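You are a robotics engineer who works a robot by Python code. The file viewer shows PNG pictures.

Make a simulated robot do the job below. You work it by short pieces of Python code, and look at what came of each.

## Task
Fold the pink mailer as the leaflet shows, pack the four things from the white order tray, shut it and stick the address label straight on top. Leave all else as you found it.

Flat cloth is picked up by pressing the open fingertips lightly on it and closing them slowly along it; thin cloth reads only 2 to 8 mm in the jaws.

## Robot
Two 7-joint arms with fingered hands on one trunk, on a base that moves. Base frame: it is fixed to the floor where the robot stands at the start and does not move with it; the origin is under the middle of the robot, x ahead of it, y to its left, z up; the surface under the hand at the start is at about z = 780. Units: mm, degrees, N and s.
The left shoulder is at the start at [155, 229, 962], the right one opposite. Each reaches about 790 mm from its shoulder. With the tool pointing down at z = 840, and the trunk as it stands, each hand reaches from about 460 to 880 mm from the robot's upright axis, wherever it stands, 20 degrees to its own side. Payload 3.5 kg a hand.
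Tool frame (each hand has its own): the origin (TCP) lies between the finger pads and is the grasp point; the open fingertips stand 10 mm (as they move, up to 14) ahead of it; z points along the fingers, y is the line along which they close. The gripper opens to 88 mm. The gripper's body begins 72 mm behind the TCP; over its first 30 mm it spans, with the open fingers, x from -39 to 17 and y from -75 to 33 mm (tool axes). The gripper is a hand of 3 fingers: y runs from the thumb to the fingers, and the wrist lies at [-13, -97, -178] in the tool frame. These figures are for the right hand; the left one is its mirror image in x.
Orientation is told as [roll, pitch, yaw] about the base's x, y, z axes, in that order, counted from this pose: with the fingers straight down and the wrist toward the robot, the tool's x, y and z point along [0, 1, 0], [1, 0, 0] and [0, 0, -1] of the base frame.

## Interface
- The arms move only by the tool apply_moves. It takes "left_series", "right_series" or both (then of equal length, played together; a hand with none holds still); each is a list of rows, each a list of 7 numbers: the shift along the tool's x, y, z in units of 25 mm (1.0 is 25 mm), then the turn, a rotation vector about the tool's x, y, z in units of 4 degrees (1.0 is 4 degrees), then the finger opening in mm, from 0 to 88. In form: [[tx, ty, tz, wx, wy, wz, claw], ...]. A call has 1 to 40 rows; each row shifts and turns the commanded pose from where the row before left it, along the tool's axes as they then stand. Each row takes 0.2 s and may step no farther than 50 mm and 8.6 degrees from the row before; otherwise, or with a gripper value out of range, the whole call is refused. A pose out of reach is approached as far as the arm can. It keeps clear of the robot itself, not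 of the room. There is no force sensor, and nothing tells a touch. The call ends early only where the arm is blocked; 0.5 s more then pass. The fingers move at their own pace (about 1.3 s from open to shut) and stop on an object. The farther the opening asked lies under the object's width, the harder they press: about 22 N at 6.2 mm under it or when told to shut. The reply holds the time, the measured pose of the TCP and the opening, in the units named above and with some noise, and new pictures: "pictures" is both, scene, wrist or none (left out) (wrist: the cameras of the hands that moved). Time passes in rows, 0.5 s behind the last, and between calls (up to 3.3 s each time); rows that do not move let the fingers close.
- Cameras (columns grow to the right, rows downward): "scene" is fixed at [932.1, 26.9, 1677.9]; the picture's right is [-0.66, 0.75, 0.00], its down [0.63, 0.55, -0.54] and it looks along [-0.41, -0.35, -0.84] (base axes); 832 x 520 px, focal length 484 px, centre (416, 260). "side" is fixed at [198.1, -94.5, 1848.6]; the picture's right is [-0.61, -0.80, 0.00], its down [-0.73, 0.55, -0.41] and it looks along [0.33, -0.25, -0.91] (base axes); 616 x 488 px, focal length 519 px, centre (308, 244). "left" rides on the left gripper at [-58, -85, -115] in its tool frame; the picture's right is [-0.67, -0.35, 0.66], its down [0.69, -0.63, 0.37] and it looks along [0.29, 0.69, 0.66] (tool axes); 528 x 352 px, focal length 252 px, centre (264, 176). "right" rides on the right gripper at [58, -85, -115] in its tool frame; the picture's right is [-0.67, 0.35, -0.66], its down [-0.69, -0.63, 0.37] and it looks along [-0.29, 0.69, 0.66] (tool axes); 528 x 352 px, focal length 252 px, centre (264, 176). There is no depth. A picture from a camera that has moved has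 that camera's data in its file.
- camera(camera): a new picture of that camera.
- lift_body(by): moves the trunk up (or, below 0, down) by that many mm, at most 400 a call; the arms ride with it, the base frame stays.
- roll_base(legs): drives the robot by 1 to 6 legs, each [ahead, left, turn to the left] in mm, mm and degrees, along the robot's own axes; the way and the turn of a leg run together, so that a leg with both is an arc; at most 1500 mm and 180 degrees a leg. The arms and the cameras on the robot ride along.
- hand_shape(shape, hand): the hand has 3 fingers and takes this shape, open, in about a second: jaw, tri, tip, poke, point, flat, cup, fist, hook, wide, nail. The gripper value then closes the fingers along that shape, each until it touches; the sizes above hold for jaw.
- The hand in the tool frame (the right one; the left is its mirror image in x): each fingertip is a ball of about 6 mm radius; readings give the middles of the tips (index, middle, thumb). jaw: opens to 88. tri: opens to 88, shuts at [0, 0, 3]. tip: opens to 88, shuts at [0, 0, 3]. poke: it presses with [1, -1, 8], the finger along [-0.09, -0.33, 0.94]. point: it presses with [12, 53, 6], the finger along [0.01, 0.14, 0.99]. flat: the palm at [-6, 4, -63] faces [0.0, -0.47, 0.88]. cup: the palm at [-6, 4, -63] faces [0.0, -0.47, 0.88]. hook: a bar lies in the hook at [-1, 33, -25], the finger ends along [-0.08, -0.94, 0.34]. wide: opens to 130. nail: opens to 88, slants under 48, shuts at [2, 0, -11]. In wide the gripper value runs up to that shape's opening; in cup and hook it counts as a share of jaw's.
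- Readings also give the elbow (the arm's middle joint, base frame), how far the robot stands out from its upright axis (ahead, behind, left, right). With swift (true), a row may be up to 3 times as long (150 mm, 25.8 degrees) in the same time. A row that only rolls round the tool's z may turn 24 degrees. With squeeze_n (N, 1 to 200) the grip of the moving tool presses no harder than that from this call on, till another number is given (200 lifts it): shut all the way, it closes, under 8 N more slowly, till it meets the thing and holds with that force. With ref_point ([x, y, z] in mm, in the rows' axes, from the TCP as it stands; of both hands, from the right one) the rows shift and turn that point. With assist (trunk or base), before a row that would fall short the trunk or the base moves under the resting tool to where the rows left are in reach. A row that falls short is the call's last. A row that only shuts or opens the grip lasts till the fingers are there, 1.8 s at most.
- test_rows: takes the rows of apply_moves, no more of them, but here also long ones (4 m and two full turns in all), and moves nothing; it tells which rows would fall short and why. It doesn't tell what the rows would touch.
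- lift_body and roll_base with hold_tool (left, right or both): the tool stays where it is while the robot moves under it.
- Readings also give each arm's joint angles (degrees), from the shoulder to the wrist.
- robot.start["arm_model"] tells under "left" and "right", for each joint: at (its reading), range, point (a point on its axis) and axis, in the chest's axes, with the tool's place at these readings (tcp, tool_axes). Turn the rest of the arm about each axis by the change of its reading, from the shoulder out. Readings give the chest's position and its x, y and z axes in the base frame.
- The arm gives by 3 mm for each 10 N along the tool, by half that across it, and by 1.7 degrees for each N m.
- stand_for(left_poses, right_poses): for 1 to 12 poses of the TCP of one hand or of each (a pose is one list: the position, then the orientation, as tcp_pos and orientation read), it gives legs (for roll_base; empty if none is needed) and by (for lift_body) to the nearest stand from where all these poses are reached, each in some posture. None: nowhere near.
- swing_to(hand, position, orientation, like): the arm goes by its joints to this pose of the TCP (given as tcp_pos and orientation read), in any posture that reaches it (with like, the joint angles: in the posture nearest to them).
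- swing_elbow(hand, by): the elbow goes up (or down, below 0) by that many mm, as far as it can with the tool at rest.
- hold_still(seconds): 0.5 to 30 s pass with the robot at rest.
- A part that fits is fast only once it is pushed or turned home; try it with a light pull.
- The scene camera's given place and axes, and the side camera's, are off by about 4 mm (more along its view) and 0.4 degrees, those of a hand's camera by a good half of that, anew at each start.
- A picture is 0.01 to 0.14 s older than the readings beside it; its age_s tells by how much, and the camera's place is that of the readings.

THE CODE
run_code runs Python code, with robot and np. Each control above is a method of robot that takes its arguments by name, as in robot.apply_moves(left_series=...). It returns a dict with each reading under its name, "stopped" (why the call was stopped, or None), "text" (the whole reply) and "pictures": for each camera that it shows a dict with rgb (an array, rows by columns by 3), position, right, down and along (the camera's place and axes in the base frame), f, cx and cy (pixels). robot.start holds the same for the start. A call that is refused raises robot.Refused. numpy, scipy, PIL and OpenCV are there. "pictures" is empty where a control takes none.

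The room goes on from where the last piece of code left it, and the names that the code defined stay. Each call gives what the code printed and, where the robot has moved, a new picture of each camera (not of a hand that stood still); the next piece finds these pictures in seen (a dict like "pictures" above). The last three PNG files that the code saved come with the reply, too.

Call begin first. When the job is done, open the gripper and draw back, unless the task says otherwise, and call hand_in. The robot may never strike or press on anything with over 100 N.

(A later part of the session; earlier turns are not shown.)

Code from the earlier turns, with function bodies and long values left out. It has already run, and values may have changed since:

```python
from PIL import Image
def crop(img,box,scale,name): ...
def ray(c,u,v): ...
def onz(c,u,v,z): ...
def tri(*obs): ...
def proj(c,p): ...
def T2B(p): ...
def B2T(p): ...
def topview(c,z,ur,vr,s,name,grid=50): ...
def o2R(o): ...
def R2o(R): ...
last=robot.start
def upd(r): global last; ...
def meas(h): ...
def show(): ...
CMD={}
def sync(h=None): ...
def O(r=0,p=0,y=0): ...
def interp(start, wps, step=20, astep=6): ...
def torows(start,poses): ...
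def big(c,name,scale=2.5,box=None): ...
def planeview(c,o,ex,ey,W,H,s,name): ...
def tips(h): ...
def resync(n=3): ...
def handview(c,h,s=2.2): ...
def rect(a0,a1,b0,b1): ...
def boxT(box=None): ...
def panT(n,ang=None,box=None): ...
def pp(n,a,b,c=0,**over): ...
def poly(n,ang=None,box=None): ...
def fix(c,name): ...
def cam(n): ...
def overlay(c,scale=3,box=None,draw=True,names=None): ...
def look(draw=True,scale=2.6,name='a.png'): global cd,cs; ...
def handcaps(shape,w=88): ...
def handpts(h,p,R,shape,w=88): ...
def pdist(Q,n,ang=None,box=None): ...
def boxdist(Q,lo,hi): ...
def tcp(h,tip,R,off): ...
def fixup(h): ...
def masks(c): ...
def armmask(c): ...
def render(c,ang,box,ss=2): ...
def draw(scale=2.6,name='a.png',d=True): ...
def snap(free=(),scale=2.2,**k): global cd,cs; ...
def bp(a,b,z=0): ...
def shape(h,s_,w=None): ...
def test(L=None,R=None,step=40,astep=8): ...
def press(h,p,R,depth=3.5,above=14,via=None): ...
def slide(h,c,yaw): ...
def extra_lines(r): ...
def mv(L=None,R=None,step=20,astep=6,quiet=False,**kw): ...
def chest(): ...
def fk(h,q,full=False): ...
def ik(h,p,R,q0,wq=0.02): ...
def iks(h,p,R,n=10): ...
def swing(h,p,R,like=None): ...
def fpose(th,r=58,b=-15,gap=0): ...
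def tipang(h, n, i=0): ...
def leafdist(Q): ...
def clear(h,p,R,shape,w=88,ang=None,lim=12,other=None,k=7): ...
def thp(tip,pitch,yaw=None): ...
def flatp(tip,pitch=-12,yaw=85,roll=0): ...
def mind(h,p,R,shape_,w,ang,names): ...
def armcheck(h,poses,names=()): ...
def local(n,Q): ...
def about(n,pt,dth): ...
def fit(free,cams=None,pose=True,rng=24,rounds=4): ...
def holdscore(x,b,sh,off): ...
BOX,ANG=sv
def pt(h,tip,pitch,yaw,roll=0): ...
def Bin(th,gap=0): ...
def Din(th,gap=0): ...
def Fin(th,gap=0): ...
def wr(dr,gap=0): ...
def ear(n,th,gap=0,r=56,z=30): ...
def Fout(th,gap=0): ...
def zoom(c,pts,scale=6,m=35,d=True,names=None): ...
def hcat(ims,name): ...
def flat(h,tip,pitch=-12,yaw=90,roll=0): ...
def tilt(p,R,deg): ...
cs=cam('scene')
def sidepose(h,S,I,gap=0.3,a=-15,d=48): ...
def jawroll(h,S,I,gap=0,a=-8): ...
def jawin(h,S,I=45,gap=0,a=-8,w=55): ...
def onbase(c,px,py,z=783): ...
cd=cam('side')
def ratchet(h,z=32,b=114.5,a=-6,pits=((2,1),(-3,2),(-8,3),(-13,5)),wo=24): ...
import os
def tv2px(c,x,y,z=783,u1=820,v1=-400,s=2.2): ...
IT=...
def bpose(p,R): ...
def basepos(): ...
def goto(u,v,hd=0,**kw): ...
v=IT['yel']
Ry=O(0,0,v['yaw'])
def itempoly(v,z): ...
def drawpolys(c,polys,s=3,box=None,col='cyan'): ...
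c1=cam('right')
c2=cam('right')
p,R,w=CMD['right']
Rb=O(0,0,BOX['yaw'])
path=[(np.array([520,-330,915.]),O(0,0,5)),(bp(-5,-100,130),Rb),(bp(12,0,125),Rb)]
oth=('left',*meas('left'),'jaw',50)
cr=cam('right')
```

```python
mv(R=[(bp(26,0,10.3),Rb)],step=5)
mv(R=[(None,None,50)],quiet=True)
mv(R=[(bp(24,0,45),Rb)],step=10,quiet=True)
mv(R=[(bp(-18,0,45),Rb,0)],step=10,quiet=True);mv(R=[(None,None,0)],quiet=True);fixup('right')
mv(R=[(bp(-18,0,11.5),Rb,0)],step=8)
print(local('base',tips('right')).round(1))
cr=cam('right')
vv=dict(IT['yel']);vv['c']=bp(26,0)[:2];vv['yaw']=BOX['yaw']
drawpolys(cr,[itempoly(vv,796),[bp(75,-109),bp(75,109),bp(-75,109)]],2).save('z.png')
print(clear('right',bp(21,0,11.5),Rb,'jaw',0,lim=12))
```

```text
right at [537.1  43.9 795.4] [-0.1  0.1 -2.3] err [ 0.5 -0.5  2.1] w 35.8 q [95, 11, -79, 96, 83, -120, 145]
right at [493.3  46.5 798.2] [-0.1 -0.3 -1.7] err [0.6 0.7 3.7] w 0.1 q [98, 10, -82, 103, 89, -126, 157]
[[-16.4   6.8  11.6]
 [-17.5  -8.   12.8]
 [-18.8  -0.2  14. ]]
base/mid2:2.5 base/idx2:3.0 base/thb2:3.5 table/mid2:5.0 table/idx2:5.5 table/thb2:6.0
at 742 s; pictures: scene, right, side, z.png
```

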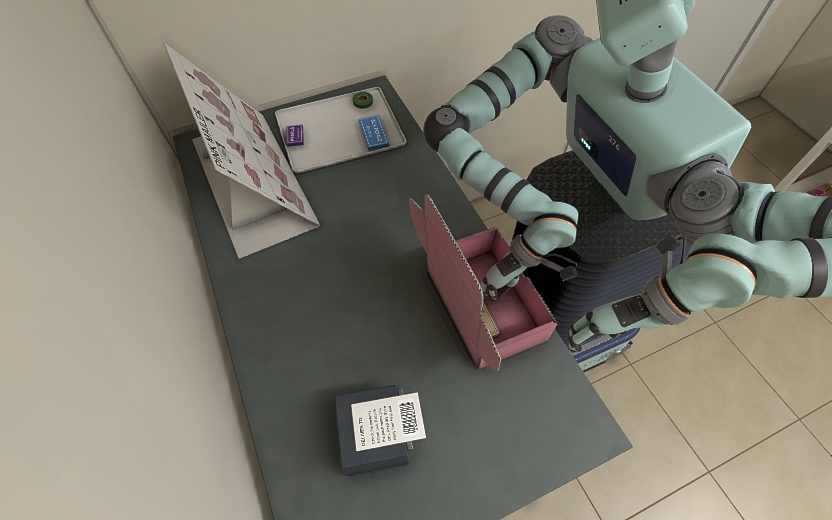

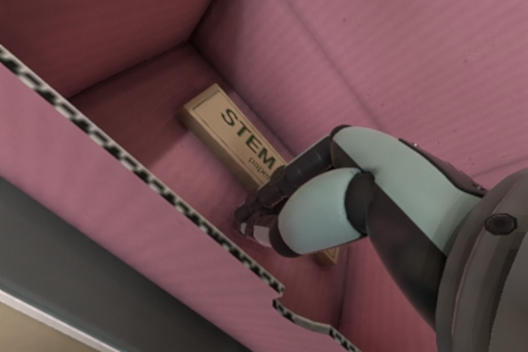

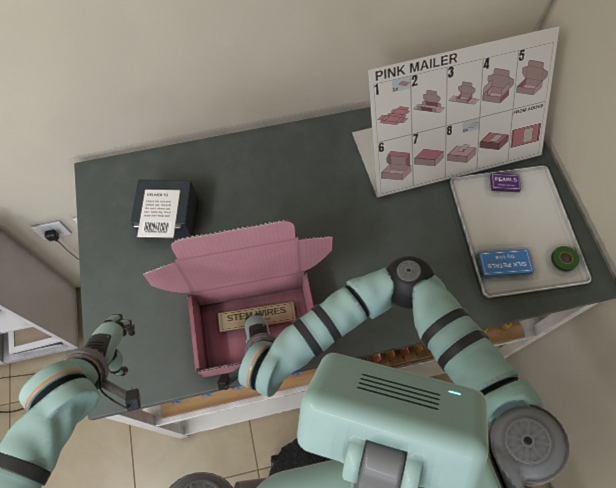

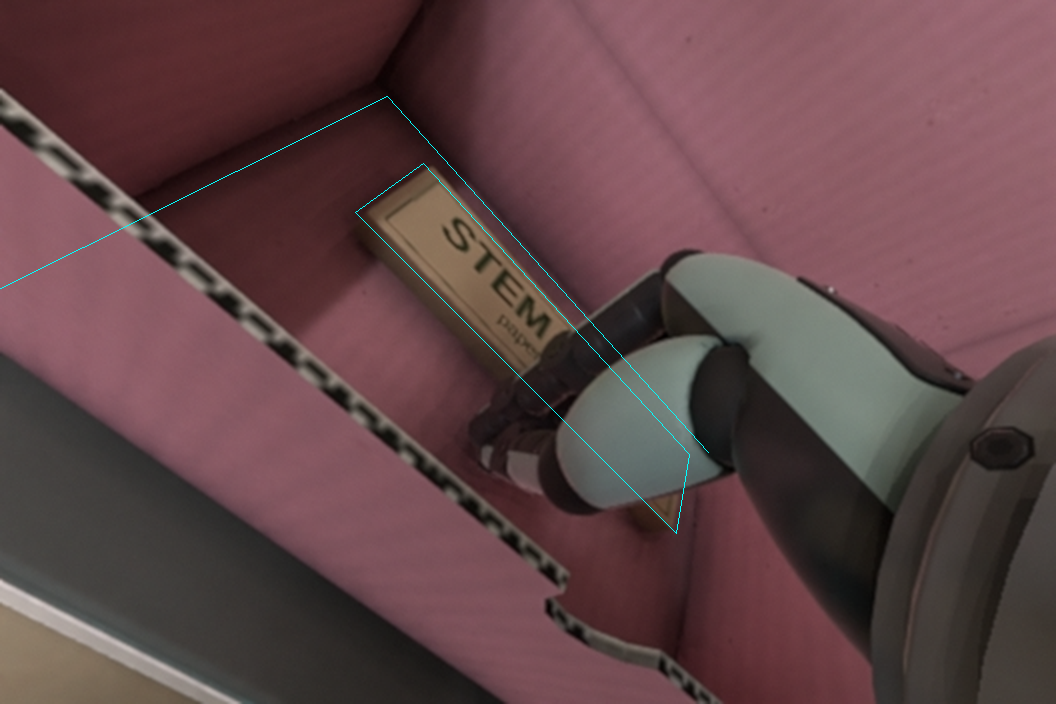

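```python
snap([],rng=10)
Rb=O(0,0,BOX['yaw'])
fixup('right')
mv(R=[(bp(-15,-2,10.5),Rb),(bp(23,-2,10.5),Rb)],step=5)
print(local('base',tips('right')).round(1))
mv(R=[(bp(5,-2,14),Rb),(bp(-5,-2,125),Rb,40)],step=15,quiet=True)
mv(R=[(bp(-5,-130,135),Rb,66),(np.array([520,-330,915.]),O(0,0,-5),70)],step=25,quiet=True)
snap([],rng=10)
```

```text
fit 5988 {'u': 516.0, 'v': 43.7, 'yaw': -1.2}
right at [539.1  41.6 792.7] [ 0.1  0.2 -1.1] err [ 0.2  0.4 -0.8] w 0.1 q [95, 12, -79, 96, 82, -118, 144]
[[ 24.2   4.5   6.1]
 [ 23.  -10.3   7.3]
 [ 21.8  -2.5   8.5]]
fit 6821 {'u': 522.7, 'v': 43.7, 'yaw': -1.0}
at 751 s; pictures: scene, right, side, a.png
```

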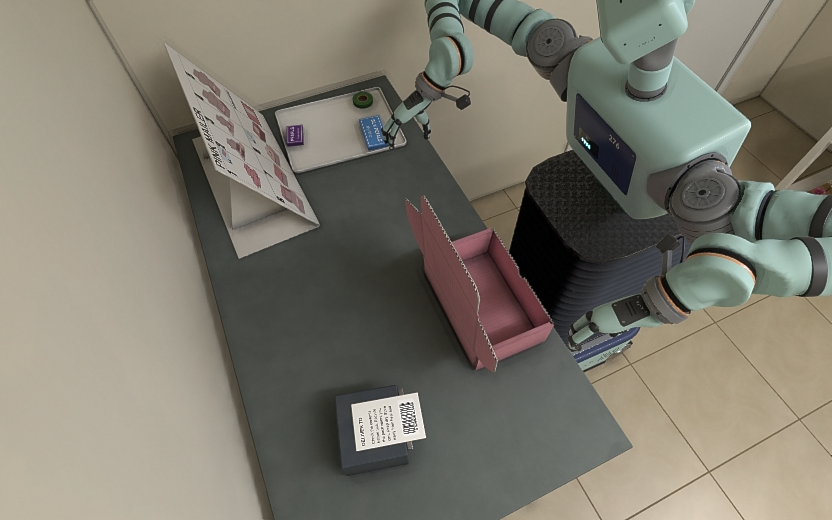

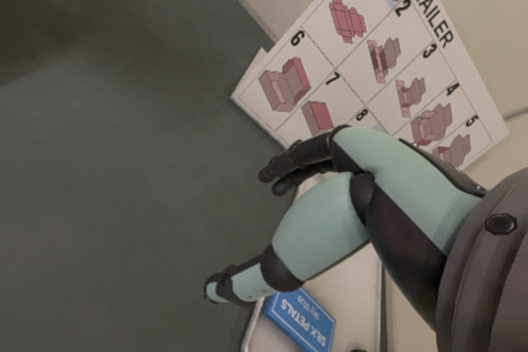

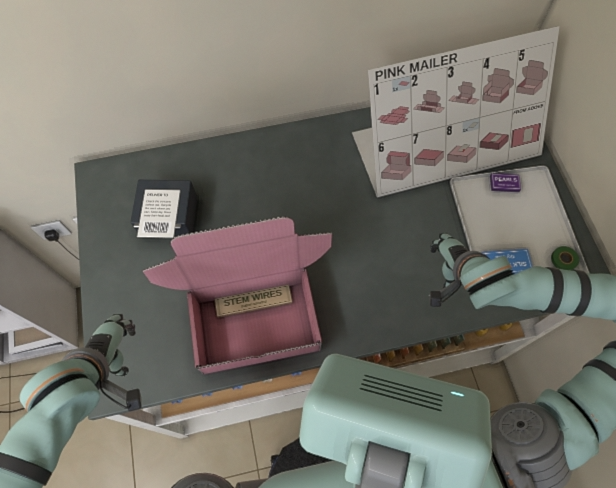

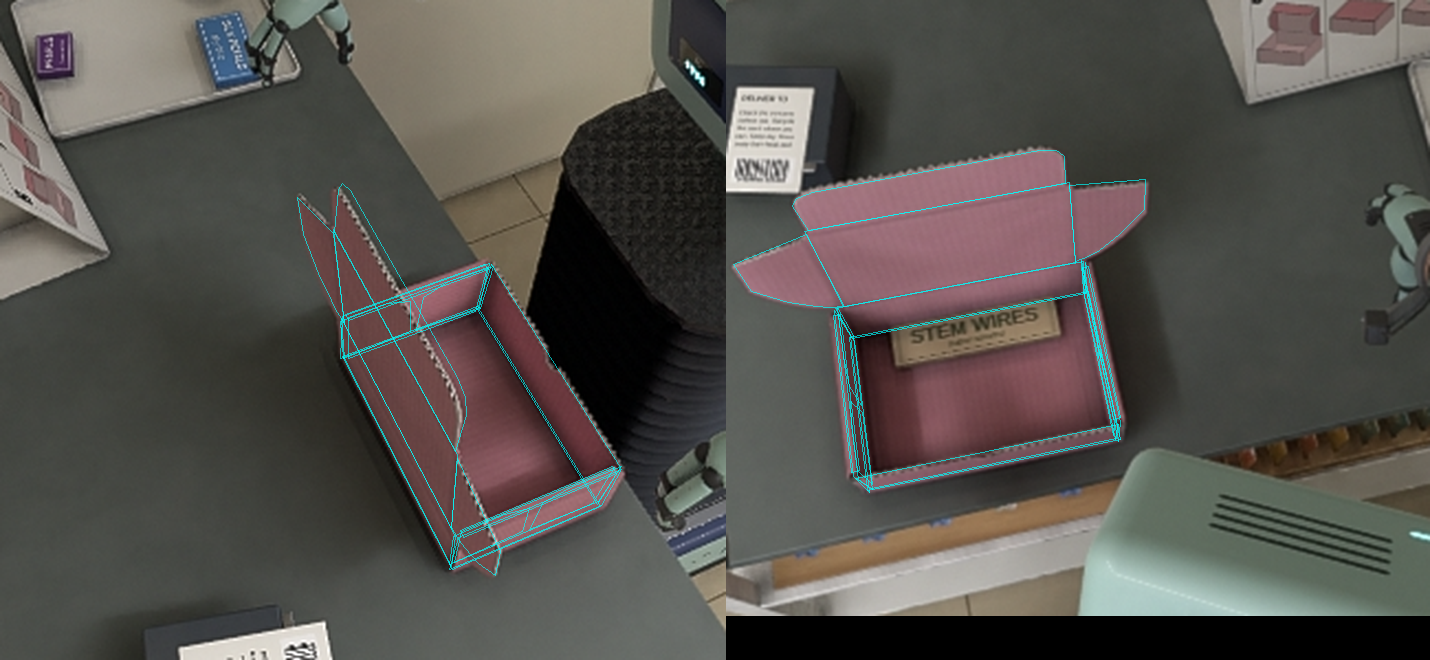

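```python
def lower(h,xy,R,w,zt,tipz):
    k=h[0].upper()
    mv(**{k:[(np.array([*xy,zt+13]),R,w)]},step=12,quiet=True);fixup(h)
    CMD[h]=(CMD[h][0],CMD[h][1],w);z=zt
    for i in range(3):
        mv(**{k:[(np.array([*xy,z]),R,w)]},step=5,quiet=True)
        t=tips(h)[:,2];print(' z',z,meas(h)[0].round(1),t.round(1),last[h+'_width'])
        if t.mean()<tipz+0.8: break
        z-=min(2,t.mean()-tipz)
v=IT['blu'];Ry=O(0,0,v['yaw'])
mv(R=[(np.array([*v['c'],865]),Ry,72)],step=25)
fixup('right')
cr=cam('right');drawpolys(cr,[itempoly(IT[n],797) for n in('blu','tape','pur')],3).save('z.png')
print(B2T(last['right_elbow']).round())
```

```text
right at [ 543.2 -513.7  862.7] [ 0.2  0.1 -8.2] err [ 0.7 -2.7 -2.3] w 69.7 q [42, 118, -46, 124, 80, -40, 68]
[ 198. -592. 1172.]
at 753 s; pictures: scene, right, side, z.png
```

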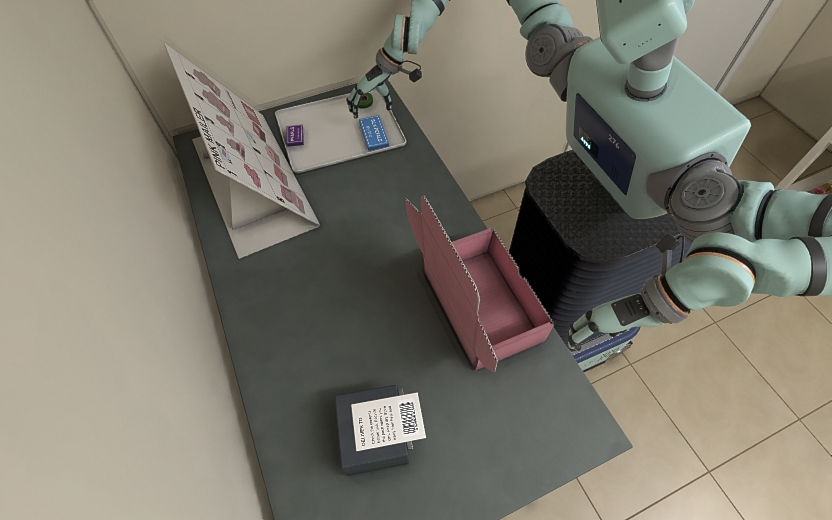

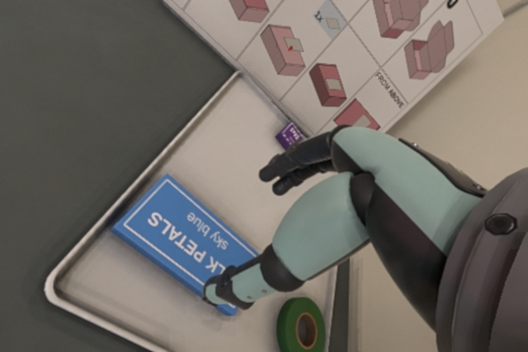

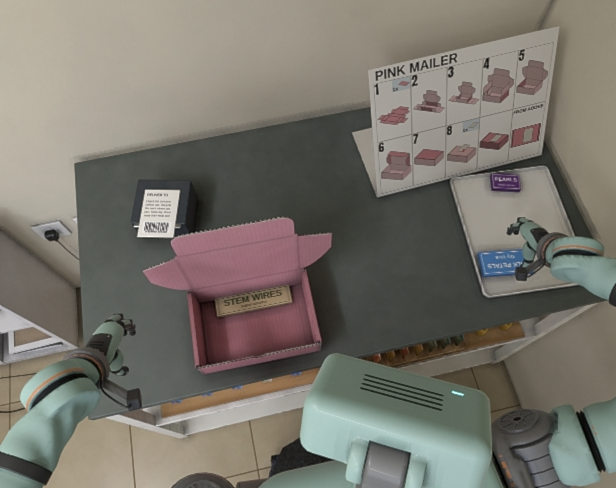

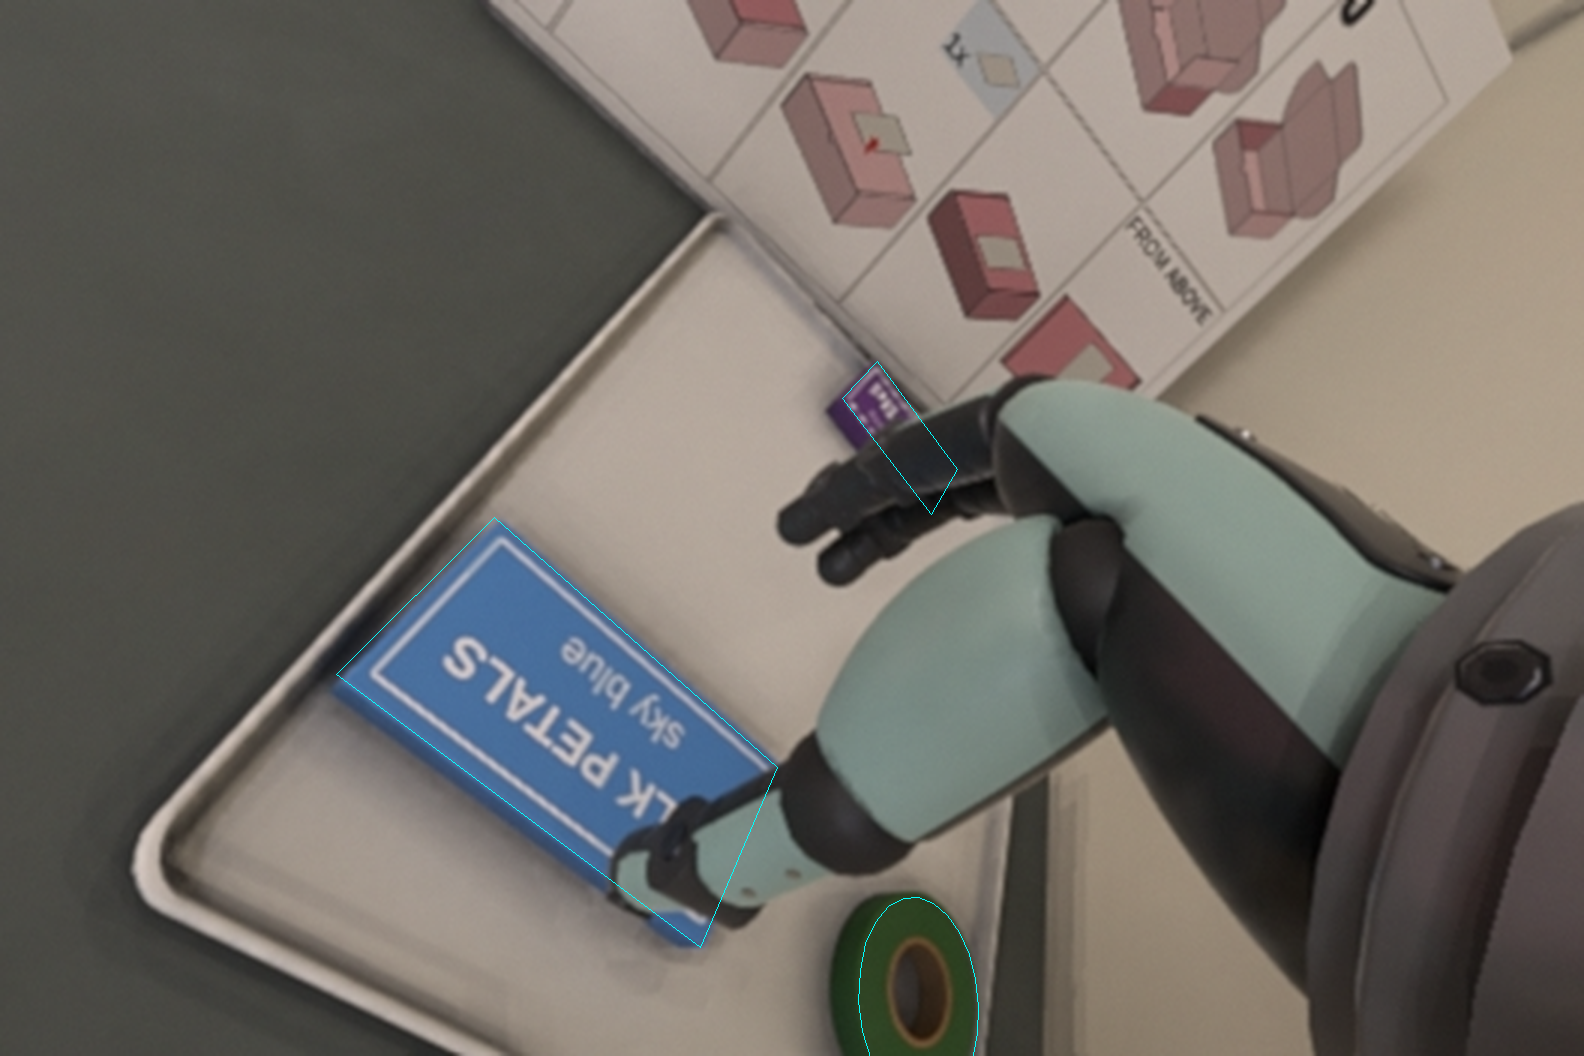

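```python
v['c']=(542.5,-511.5)
lower('right',v['c'],Ry,72,792.5,790.5)
mv(R=[(None,None,0)],squeeze_n=12)
print(tips('right').round(1))
zg=meas('right')[0][2]
p,R,w=CMD['right']
mv(R=[(p+[0,0,22],R)],step=4)
c2=cam('right');drawpolys(c2,[itempoly(v,817)],2).save('z.png')
```

```text
z 792.5 [ 541.7 -511.8  791.5] [789.5 789.2 789.1] 69.7
right at [ 541.7 -512.   791.6] [-0.2 -0.1 -8.7] err [-0.8 -0.5 -0.9] w 53.1 q [37, 109, -49, 123, 59, -41, 81]
[[ 575.2 -512.   788.6]
 [ 572.8 -526.   788.4]
 [ 508.2 -507.   789.9]]
right at [ 541.9 -511.1  815.1] [-0.2 -0.1 -8.7] err [-0.6  0.4  0.6] w 50.8 q [38, 112, -48, 124, 65, -40, 78]
at 758 s; pictures: scene, right, side, z.png
```

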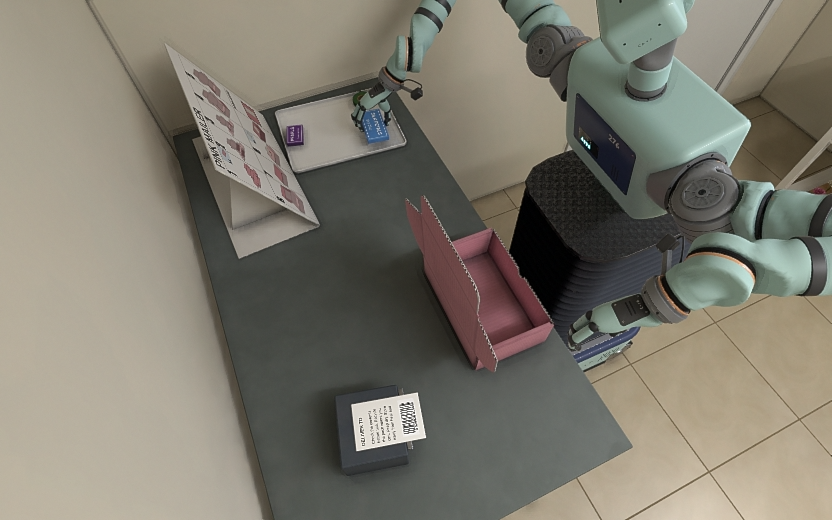

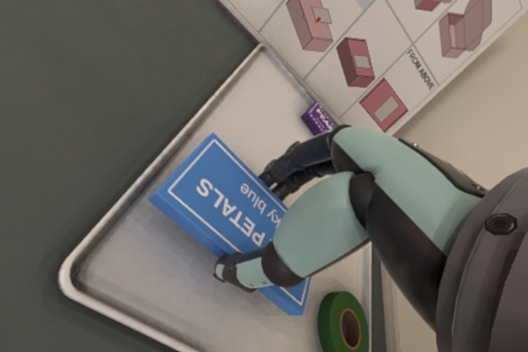

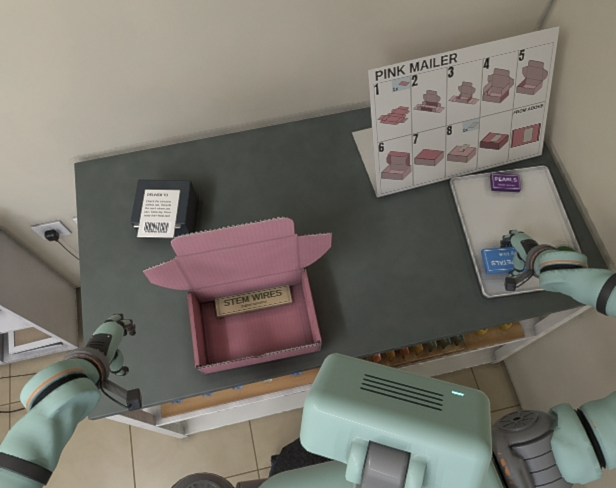

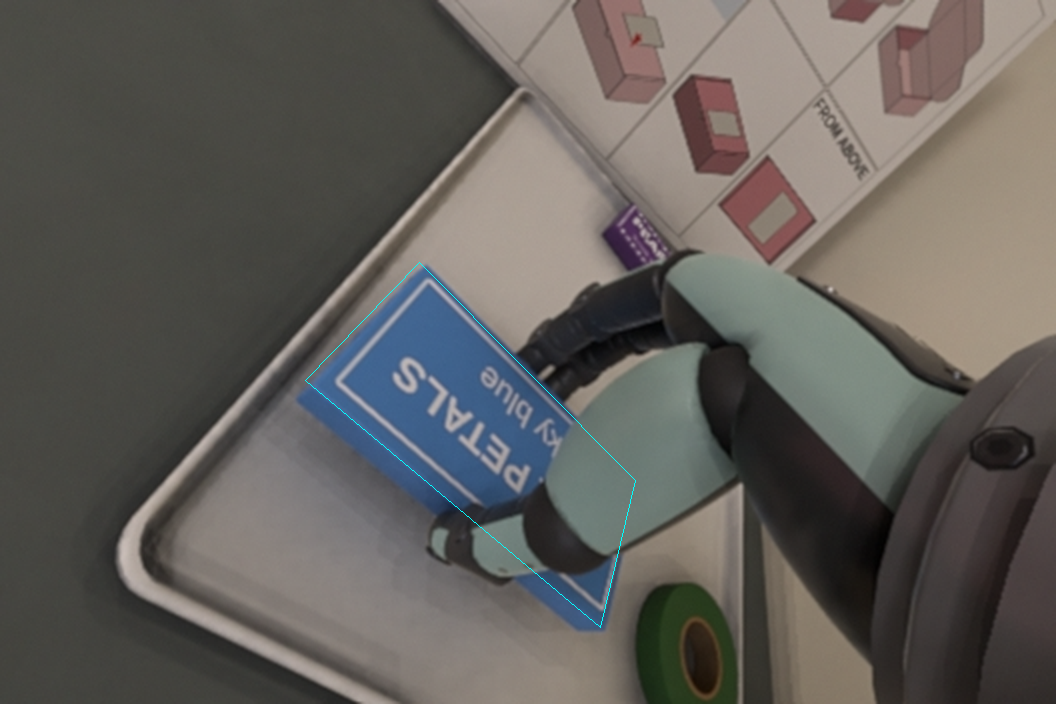

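```python
Rb=O(0,0,BOX['yaw'])
p,R,w=CMD['right']
path=[(p+[0,0,85],R),(np.array([520,-330,915.]),O(0,0,-3)),(bp(-14,-100,135),Rb),(bp(-14,30,130),Rb)]
oth=('left',*meas('left'),'jaw',50)
for q in path+[(bp(-14,30,10),Rb)]: print(clear('right',*q,'jaw',62,lim=20,other=oth))
if test(R=path+[(bp(-14,30,10),Rb)]):
    mv(R=path,step=25);fixup('right')
    mv(R=[(bp(-14,30,24),Rb)],step=12);fixup('right')
    mv(R=[(bp(-14,30,9.3),Rb)],step=5)
    print(local('base',tips('right')).round(1))
```

```text
base/mid2:1.0 base/idx2:1.5 base/thb2:2.0 table/mid2:3.5 table/idx2:4.0 table/thb2:4.5 base/idx1:13.5
22 rows: ['every row is in reach']
right at [511.1  74.7 908.5] [ 0.  -0.1 -1.5] err [ 2.   0.8 -4.5] w 48.8 q [111, 10, -72, 96, 104, -129, 152]
right at [510.7  72.5 809. ] [-0.3  0.1 -0.9] err [ 1.5 -1.4  2. ] w 48.8 q [100, 6, -79, 95, 88, -122, 150]
right at [508.8  74.  792.3] [-0.3 -0.  -0.9] err [-0.4  0.1  0. ] w 48.4 q [98, 5, -81, 94, 85, -121, 150]
[[ 16.3  35.8   5.5]
 [ 18.   21.3   6.1]
 [-45.8  30.1   6.9]]
at 768 s; pictures: scene, right, side
```

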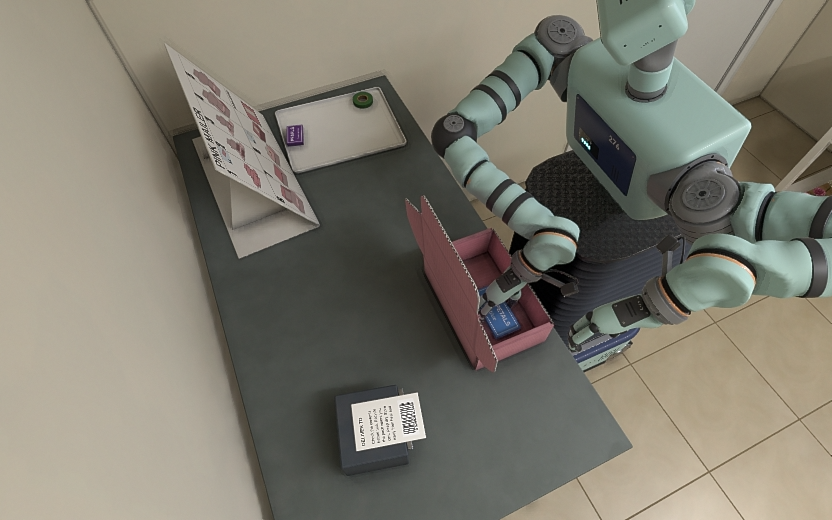

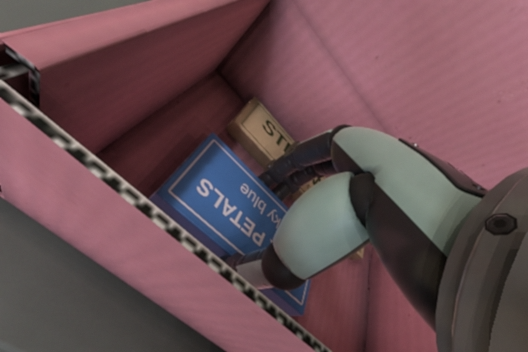

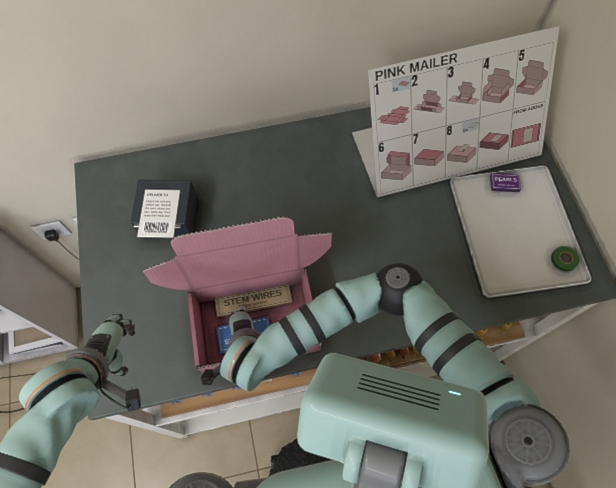

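```python
mv(R=[(None,None,62)],quiet=True)
mv(R=[(bp(-12,30,50),Rb),(bp(-10,25,130),Rb)],step=12,quiet=True)
mv(R=[(bp(-10,-130,135),Rb,72),(np.array([540,-380,915.]),O(0,0,-15),72)],step=25,quiet=True)
goto(35,-35)
snap([],rng=8)
v=IT['tape'];v['yaw']=-22;v['c']=(523,-643);Ry=O(0,0,v['yaw'])
P=[(np.array([*v['c'],z]),Ry) for z in (870,792)]
test(R=P);armcheck('right',P);print(clear('right',*P[1],'jaw',72,lim=5))
```

```text
base [ 33. -36.] 0.0 None []
fit 7377 {'u': 522.7, 'v': 43.7, 'yaw': -1.0}
10 rows: ['every row is in reach']
right keep worst (49, 'wall', 1) elbow z [1152, 1119]
right mid worst (49, 'wall', 1) elbow z [1154, 1113]
tray/thb2:-6.5 tray/idx2:-6.0 tray/mid2:-6.0 tray/idx1:-4.5 tray/mid1:-4.5 tray/thb1:-3.0 table/mid2:2.5
at 778 s; pictures: scene, right, left, side, a.png
```

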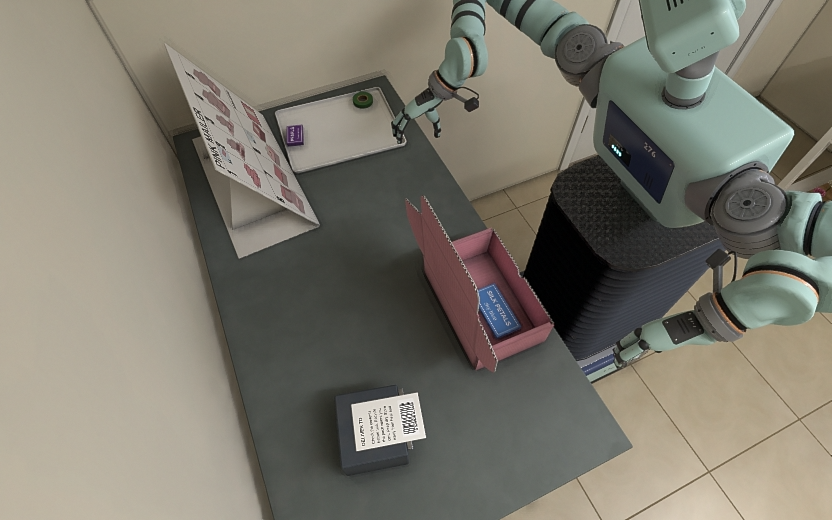

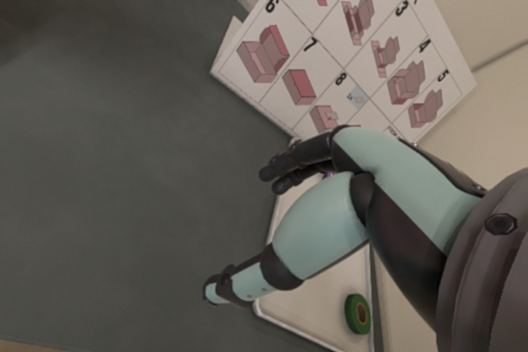

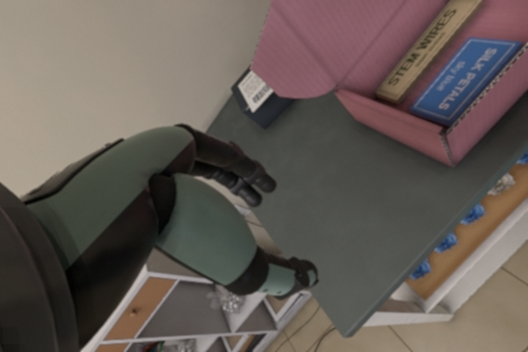

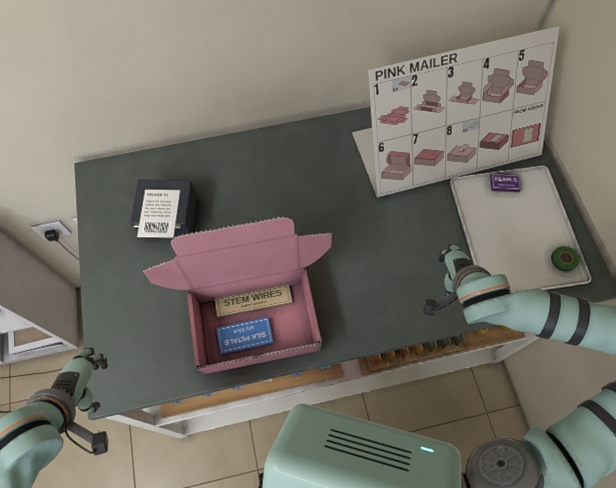

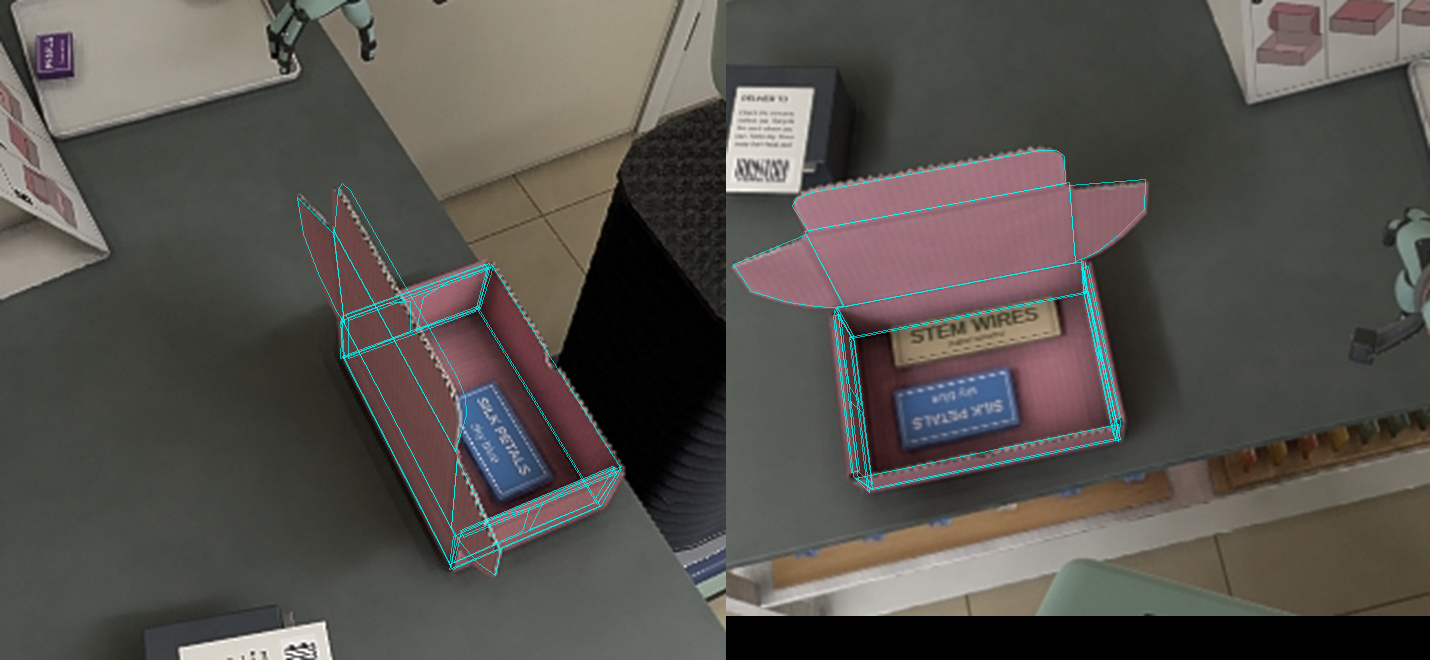

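```python
v['yaw']=-15;Ry=O(0,0,v['yaw'])
mv(R=[(np.array([540,-540,880.]),Ry,74)],step=25);print(B2T(last['right_elbow']).round())
mv(R=[(np.array([*v['c'],840.]),Ry,74)],step=15);print(B2T(last['right_elbow']).round(),last['stands out'])
fixup('right')
cr=cam('right');drawpolys(cr,[itempoly(IT[n],797) for n in('tape','pur')],3).save('z.png')
```

```text
right at [ 538.  -542.2  878.9] [  0.   -0.1 -15. ] err [-2.  -2.2 -1.1] w 73.5 q [49, 114, -52, 108, 92, -43, 55]
[ 171. -557. 1157.]
right at [ 523.2 -643.2  839.2] [  0.2   0.  -15.1] err [ 0.2 -0.2 -0.8] w 73.5 q [45, 112, -61, 90, 114, -29, 18]
[ 174. -559. 1146.] [543.0, 255.0, 555.0, 643.0]
at 783 s; pictures: scene, right, side, z.png
```

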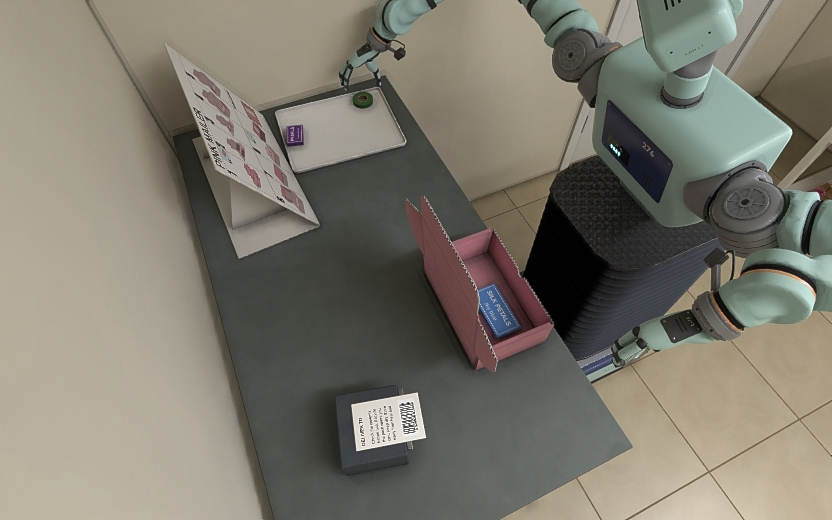

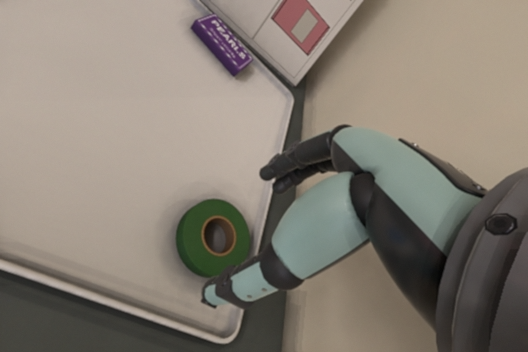

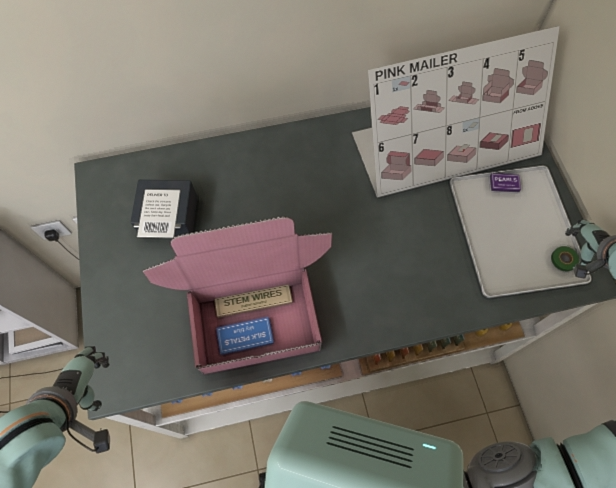

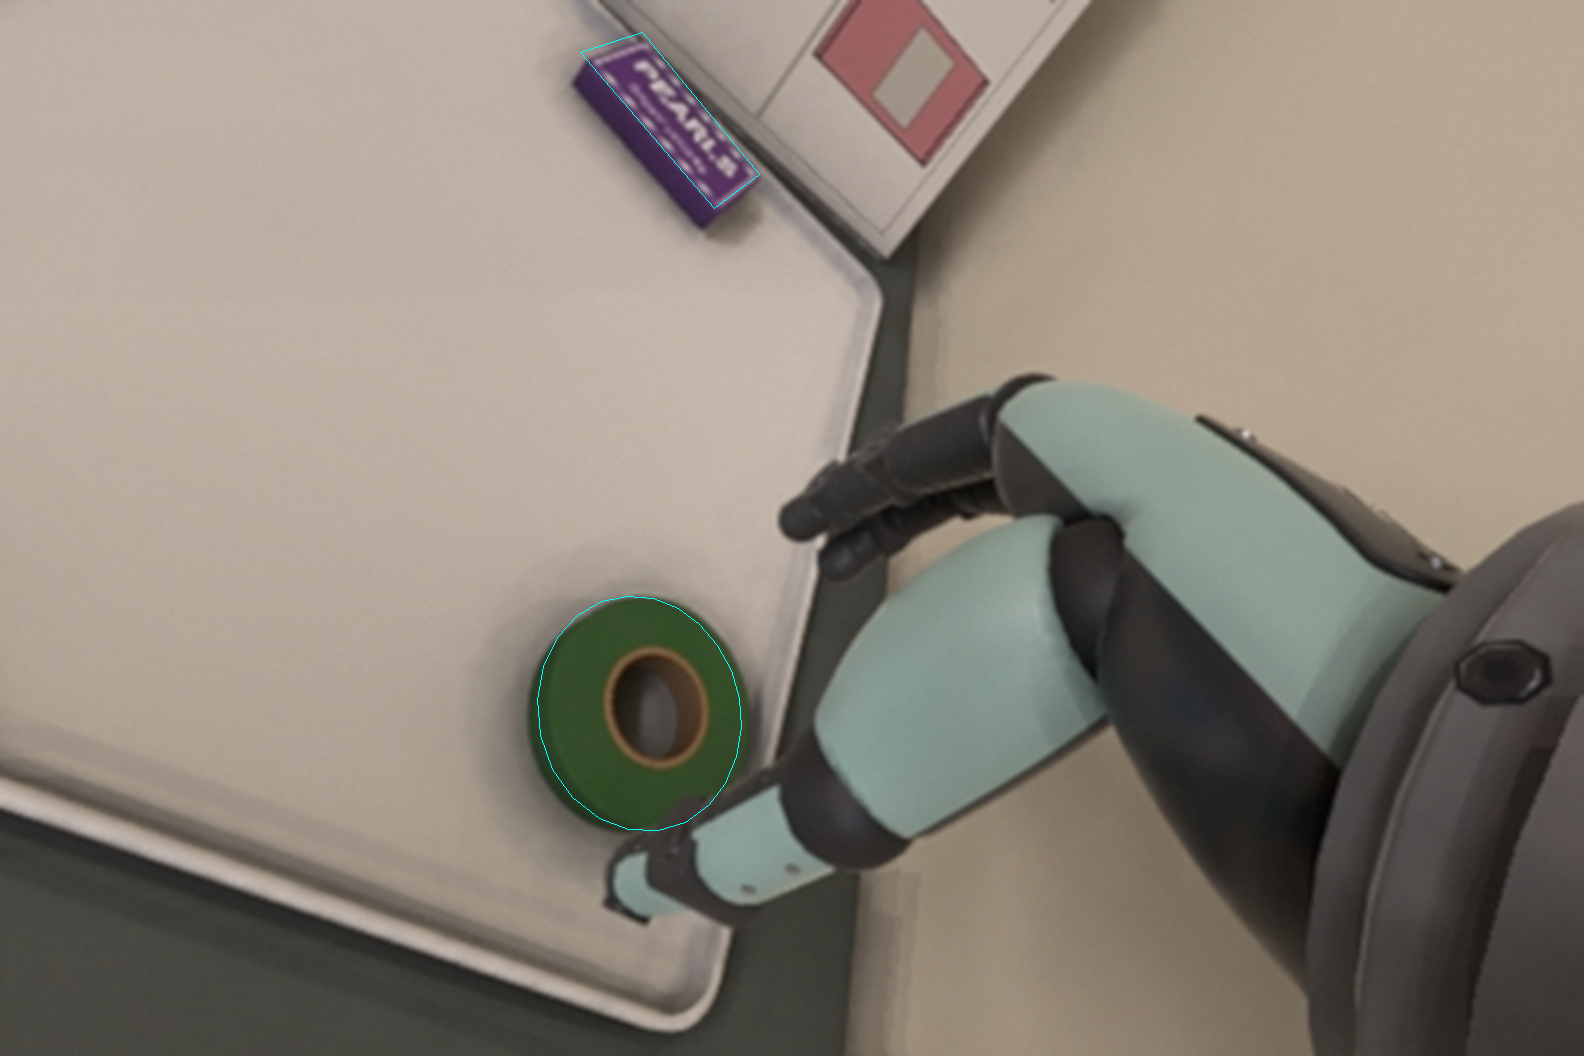

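```python
cr_leaf=cr
v['c']=(523.5,-645)
lower('right',v['c'],Ry,69,792.5,790.7)
mv(R=[(None,None,0)],squeeze_n=12)
print(tips('right').round(1))
zg=meas('right')[0][2]
p,R,w=CMD['right']
mv(R=[(p+[0,0,22],R)],step=4)
c2=cam('right');drawpolys(c2,[itempoly(v,818)],2).save('z.png')
```

```text
z 792.5 [ 525.1 -642.4  794.3] [791.4 791.4 791.6] 68.0
right at [ 525.1 -642.4  794.2] [  0.1  -0.1 -14.6] err [1.6 2.6 1.7] w 51.0 q [42, 107, -62, 88, 108, -24, 19]
[[ 555.2 -645.2  791.7]
 [ 551.8 -658.8  791.3]
 [ 492.5 -634.5  792.2]]
right at [ 524.  -643.9  817.4] [  0.1  -0.1 -14.6] err [0.5 1.1 2.9] w 47.9 q [43, 110, -61, 89, 112, -26, 17]
at 788 s; pictures: scene, right, side, z.png
```

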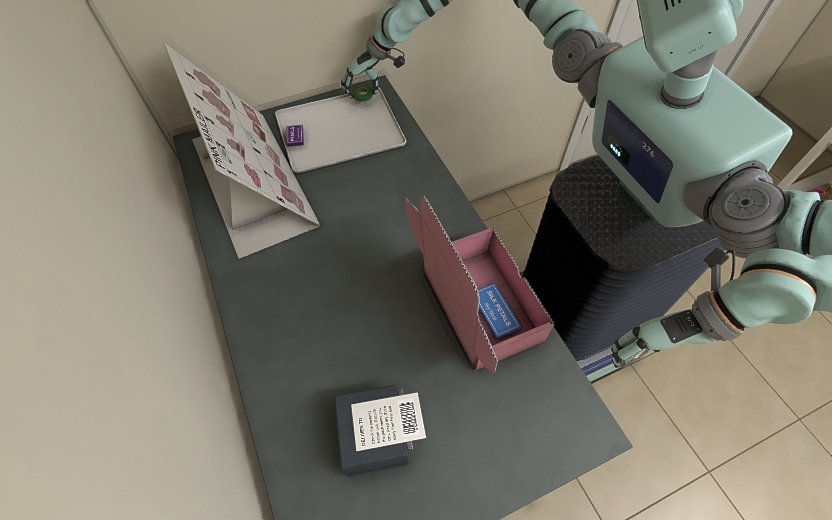

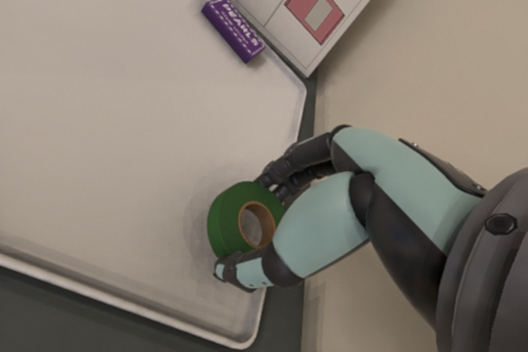

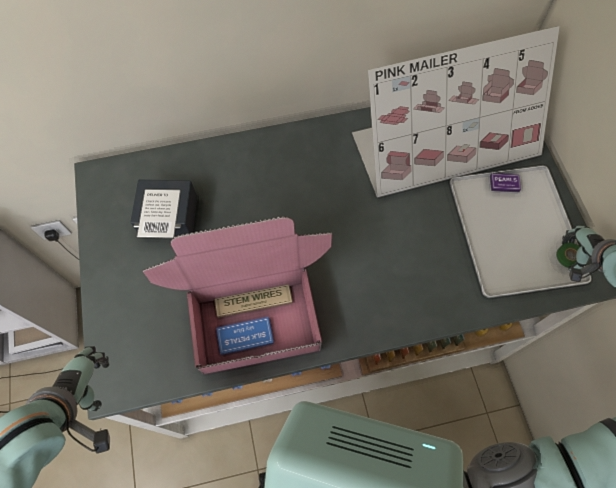

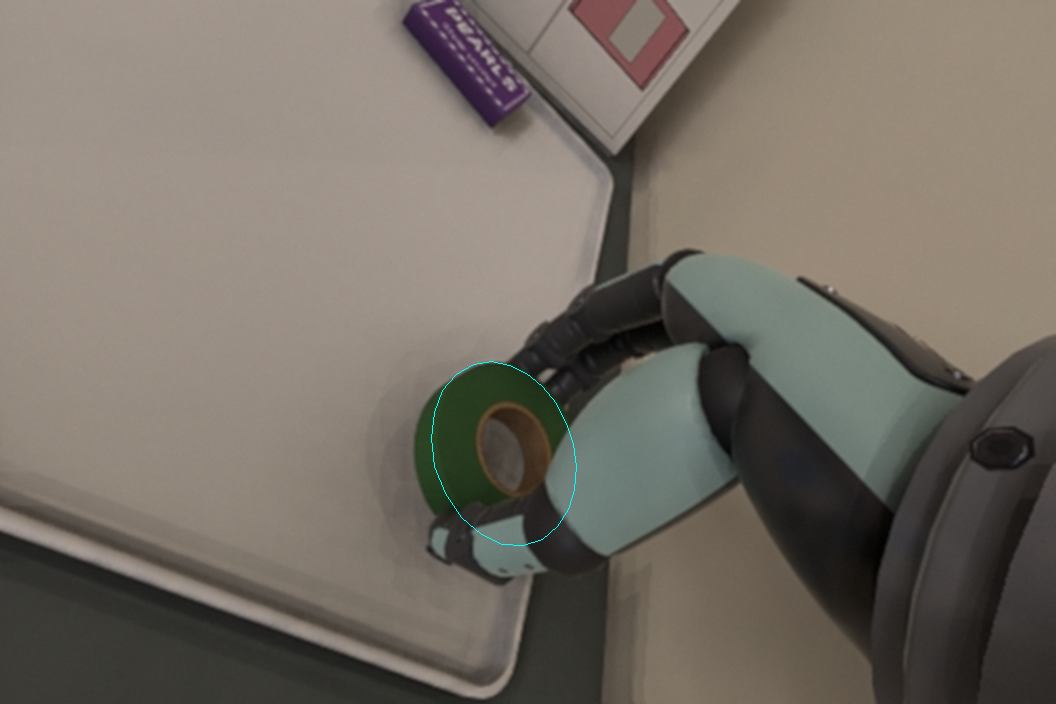

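```python
Rb=O(0,0,BOX['yaw'])
p,R,w=CMD['right']
path=[(p+[0,15,70],R),(np.array([520,-330,915.]),O(0,0,-3)),(bp(-14,-130,135),Rb),(bp(-14,-56,130),Rb)]
oth=('left',*meas('left'),'jaw',50)
for q in path[1:]+[(bp(-14,-56,10),Rb)]: print(clear('right',*q,'jaw',62,lim=20,other=oth))
armcheck('right',path+[(bp(-14,-56,10),Rb)],names=['F','SR','DR'])
if test(R=path+[(bp(-14,-56,10),Rb)]):
    mv(R=path,step=28);fixup('right')
    mv(R=[(bp(-14,-56,30),Rb)],step=14);fixup('right')
    mv(R=[(bp(-14,-56,10.5),Rb)],step=5)
    print(local('base',tips('right')).round(1))
```

```text
base/mid2:1.0 base/idx2:1.5 base/thb2:2.0 table/mid2:3.5 table/idx2:4.0 table/thb2:4.5 base/idx1:13.5
right keep worst (50, 'wall', 0) elbow z [1162, 1113, 1112, 1113, 1030]
right mid worst (50, 'wall', 0) elbow z [1164, 1103, 1118, 1141, 1021]
22 rows: ['every row is in reach']
right at [504.1 -11.7 912. ] [ 0.  -0.4 -1.1] err [-3.6  0.4 -1. ] w 47.1 q [104, 35, -71, 118, 102, -125, 146]
right at [510.9 -11.7 815.2] [ 0.1  0.2 -0.9] err [3.2 0.4 2.2] w 47.0 q [90, 31, -75, 115, 83, -121, 142]
right at [507.6 -11.9 794. ] [ 0.1  0.2 -0.9] err [-0.1  0.2  0.5] w 46.7 q [87, 30, -76, 114, 79, -120, 142]
[[ 15.2 -50.4   6.3]
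 [ 15.8 -64.7   6.5]
 [-44.8 -55.    7.9]]
at 798 s; pictures: scene, right, side
```

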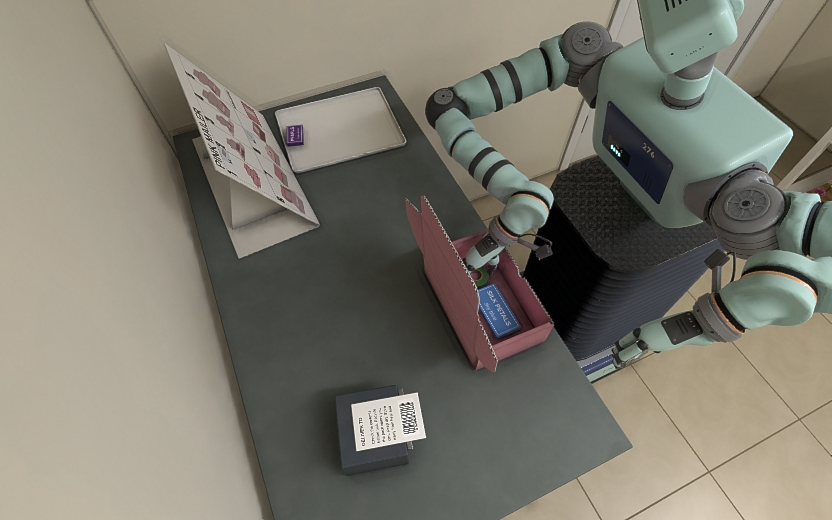

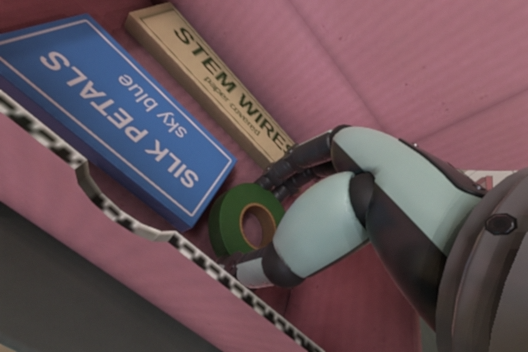

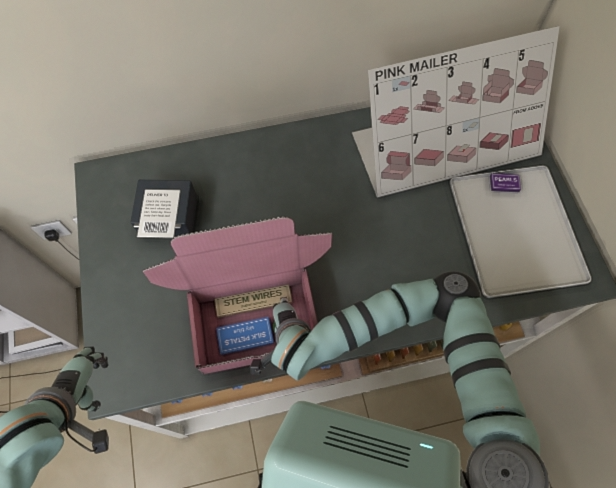

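```python
mv(R=[(None,None,62)],quiet=True)
mv(R=[(bp(-12,-56,50),Rb),(bp(-10,-56,130),Rb)],step=14,quiet=True)
mv(R=[(np.array([480,-260,925.]),O(0,0,-5),40)],step=25,quiet=True)
snap([],rng=8)
s0=fix(robot.start['pictures']['scene'],'scene');d0=fix(robot.start['pictures']['side'],'side')
ims=[]
for c in (s0,cs,d0,cd):
    topview(c,793,(410,820),(-730,-410),1.25,'t1.png',grid=50);ims.append(Image.open('t1.png').copy())
os.remove('t1.png');hcat(ims,'z.png')
```

```text
fit 8275 {'u': 522.7, 'v': 43.7, 'yaw': -1.0}
at 804 s; pictures: scene, right, side, a.png, z.png
```

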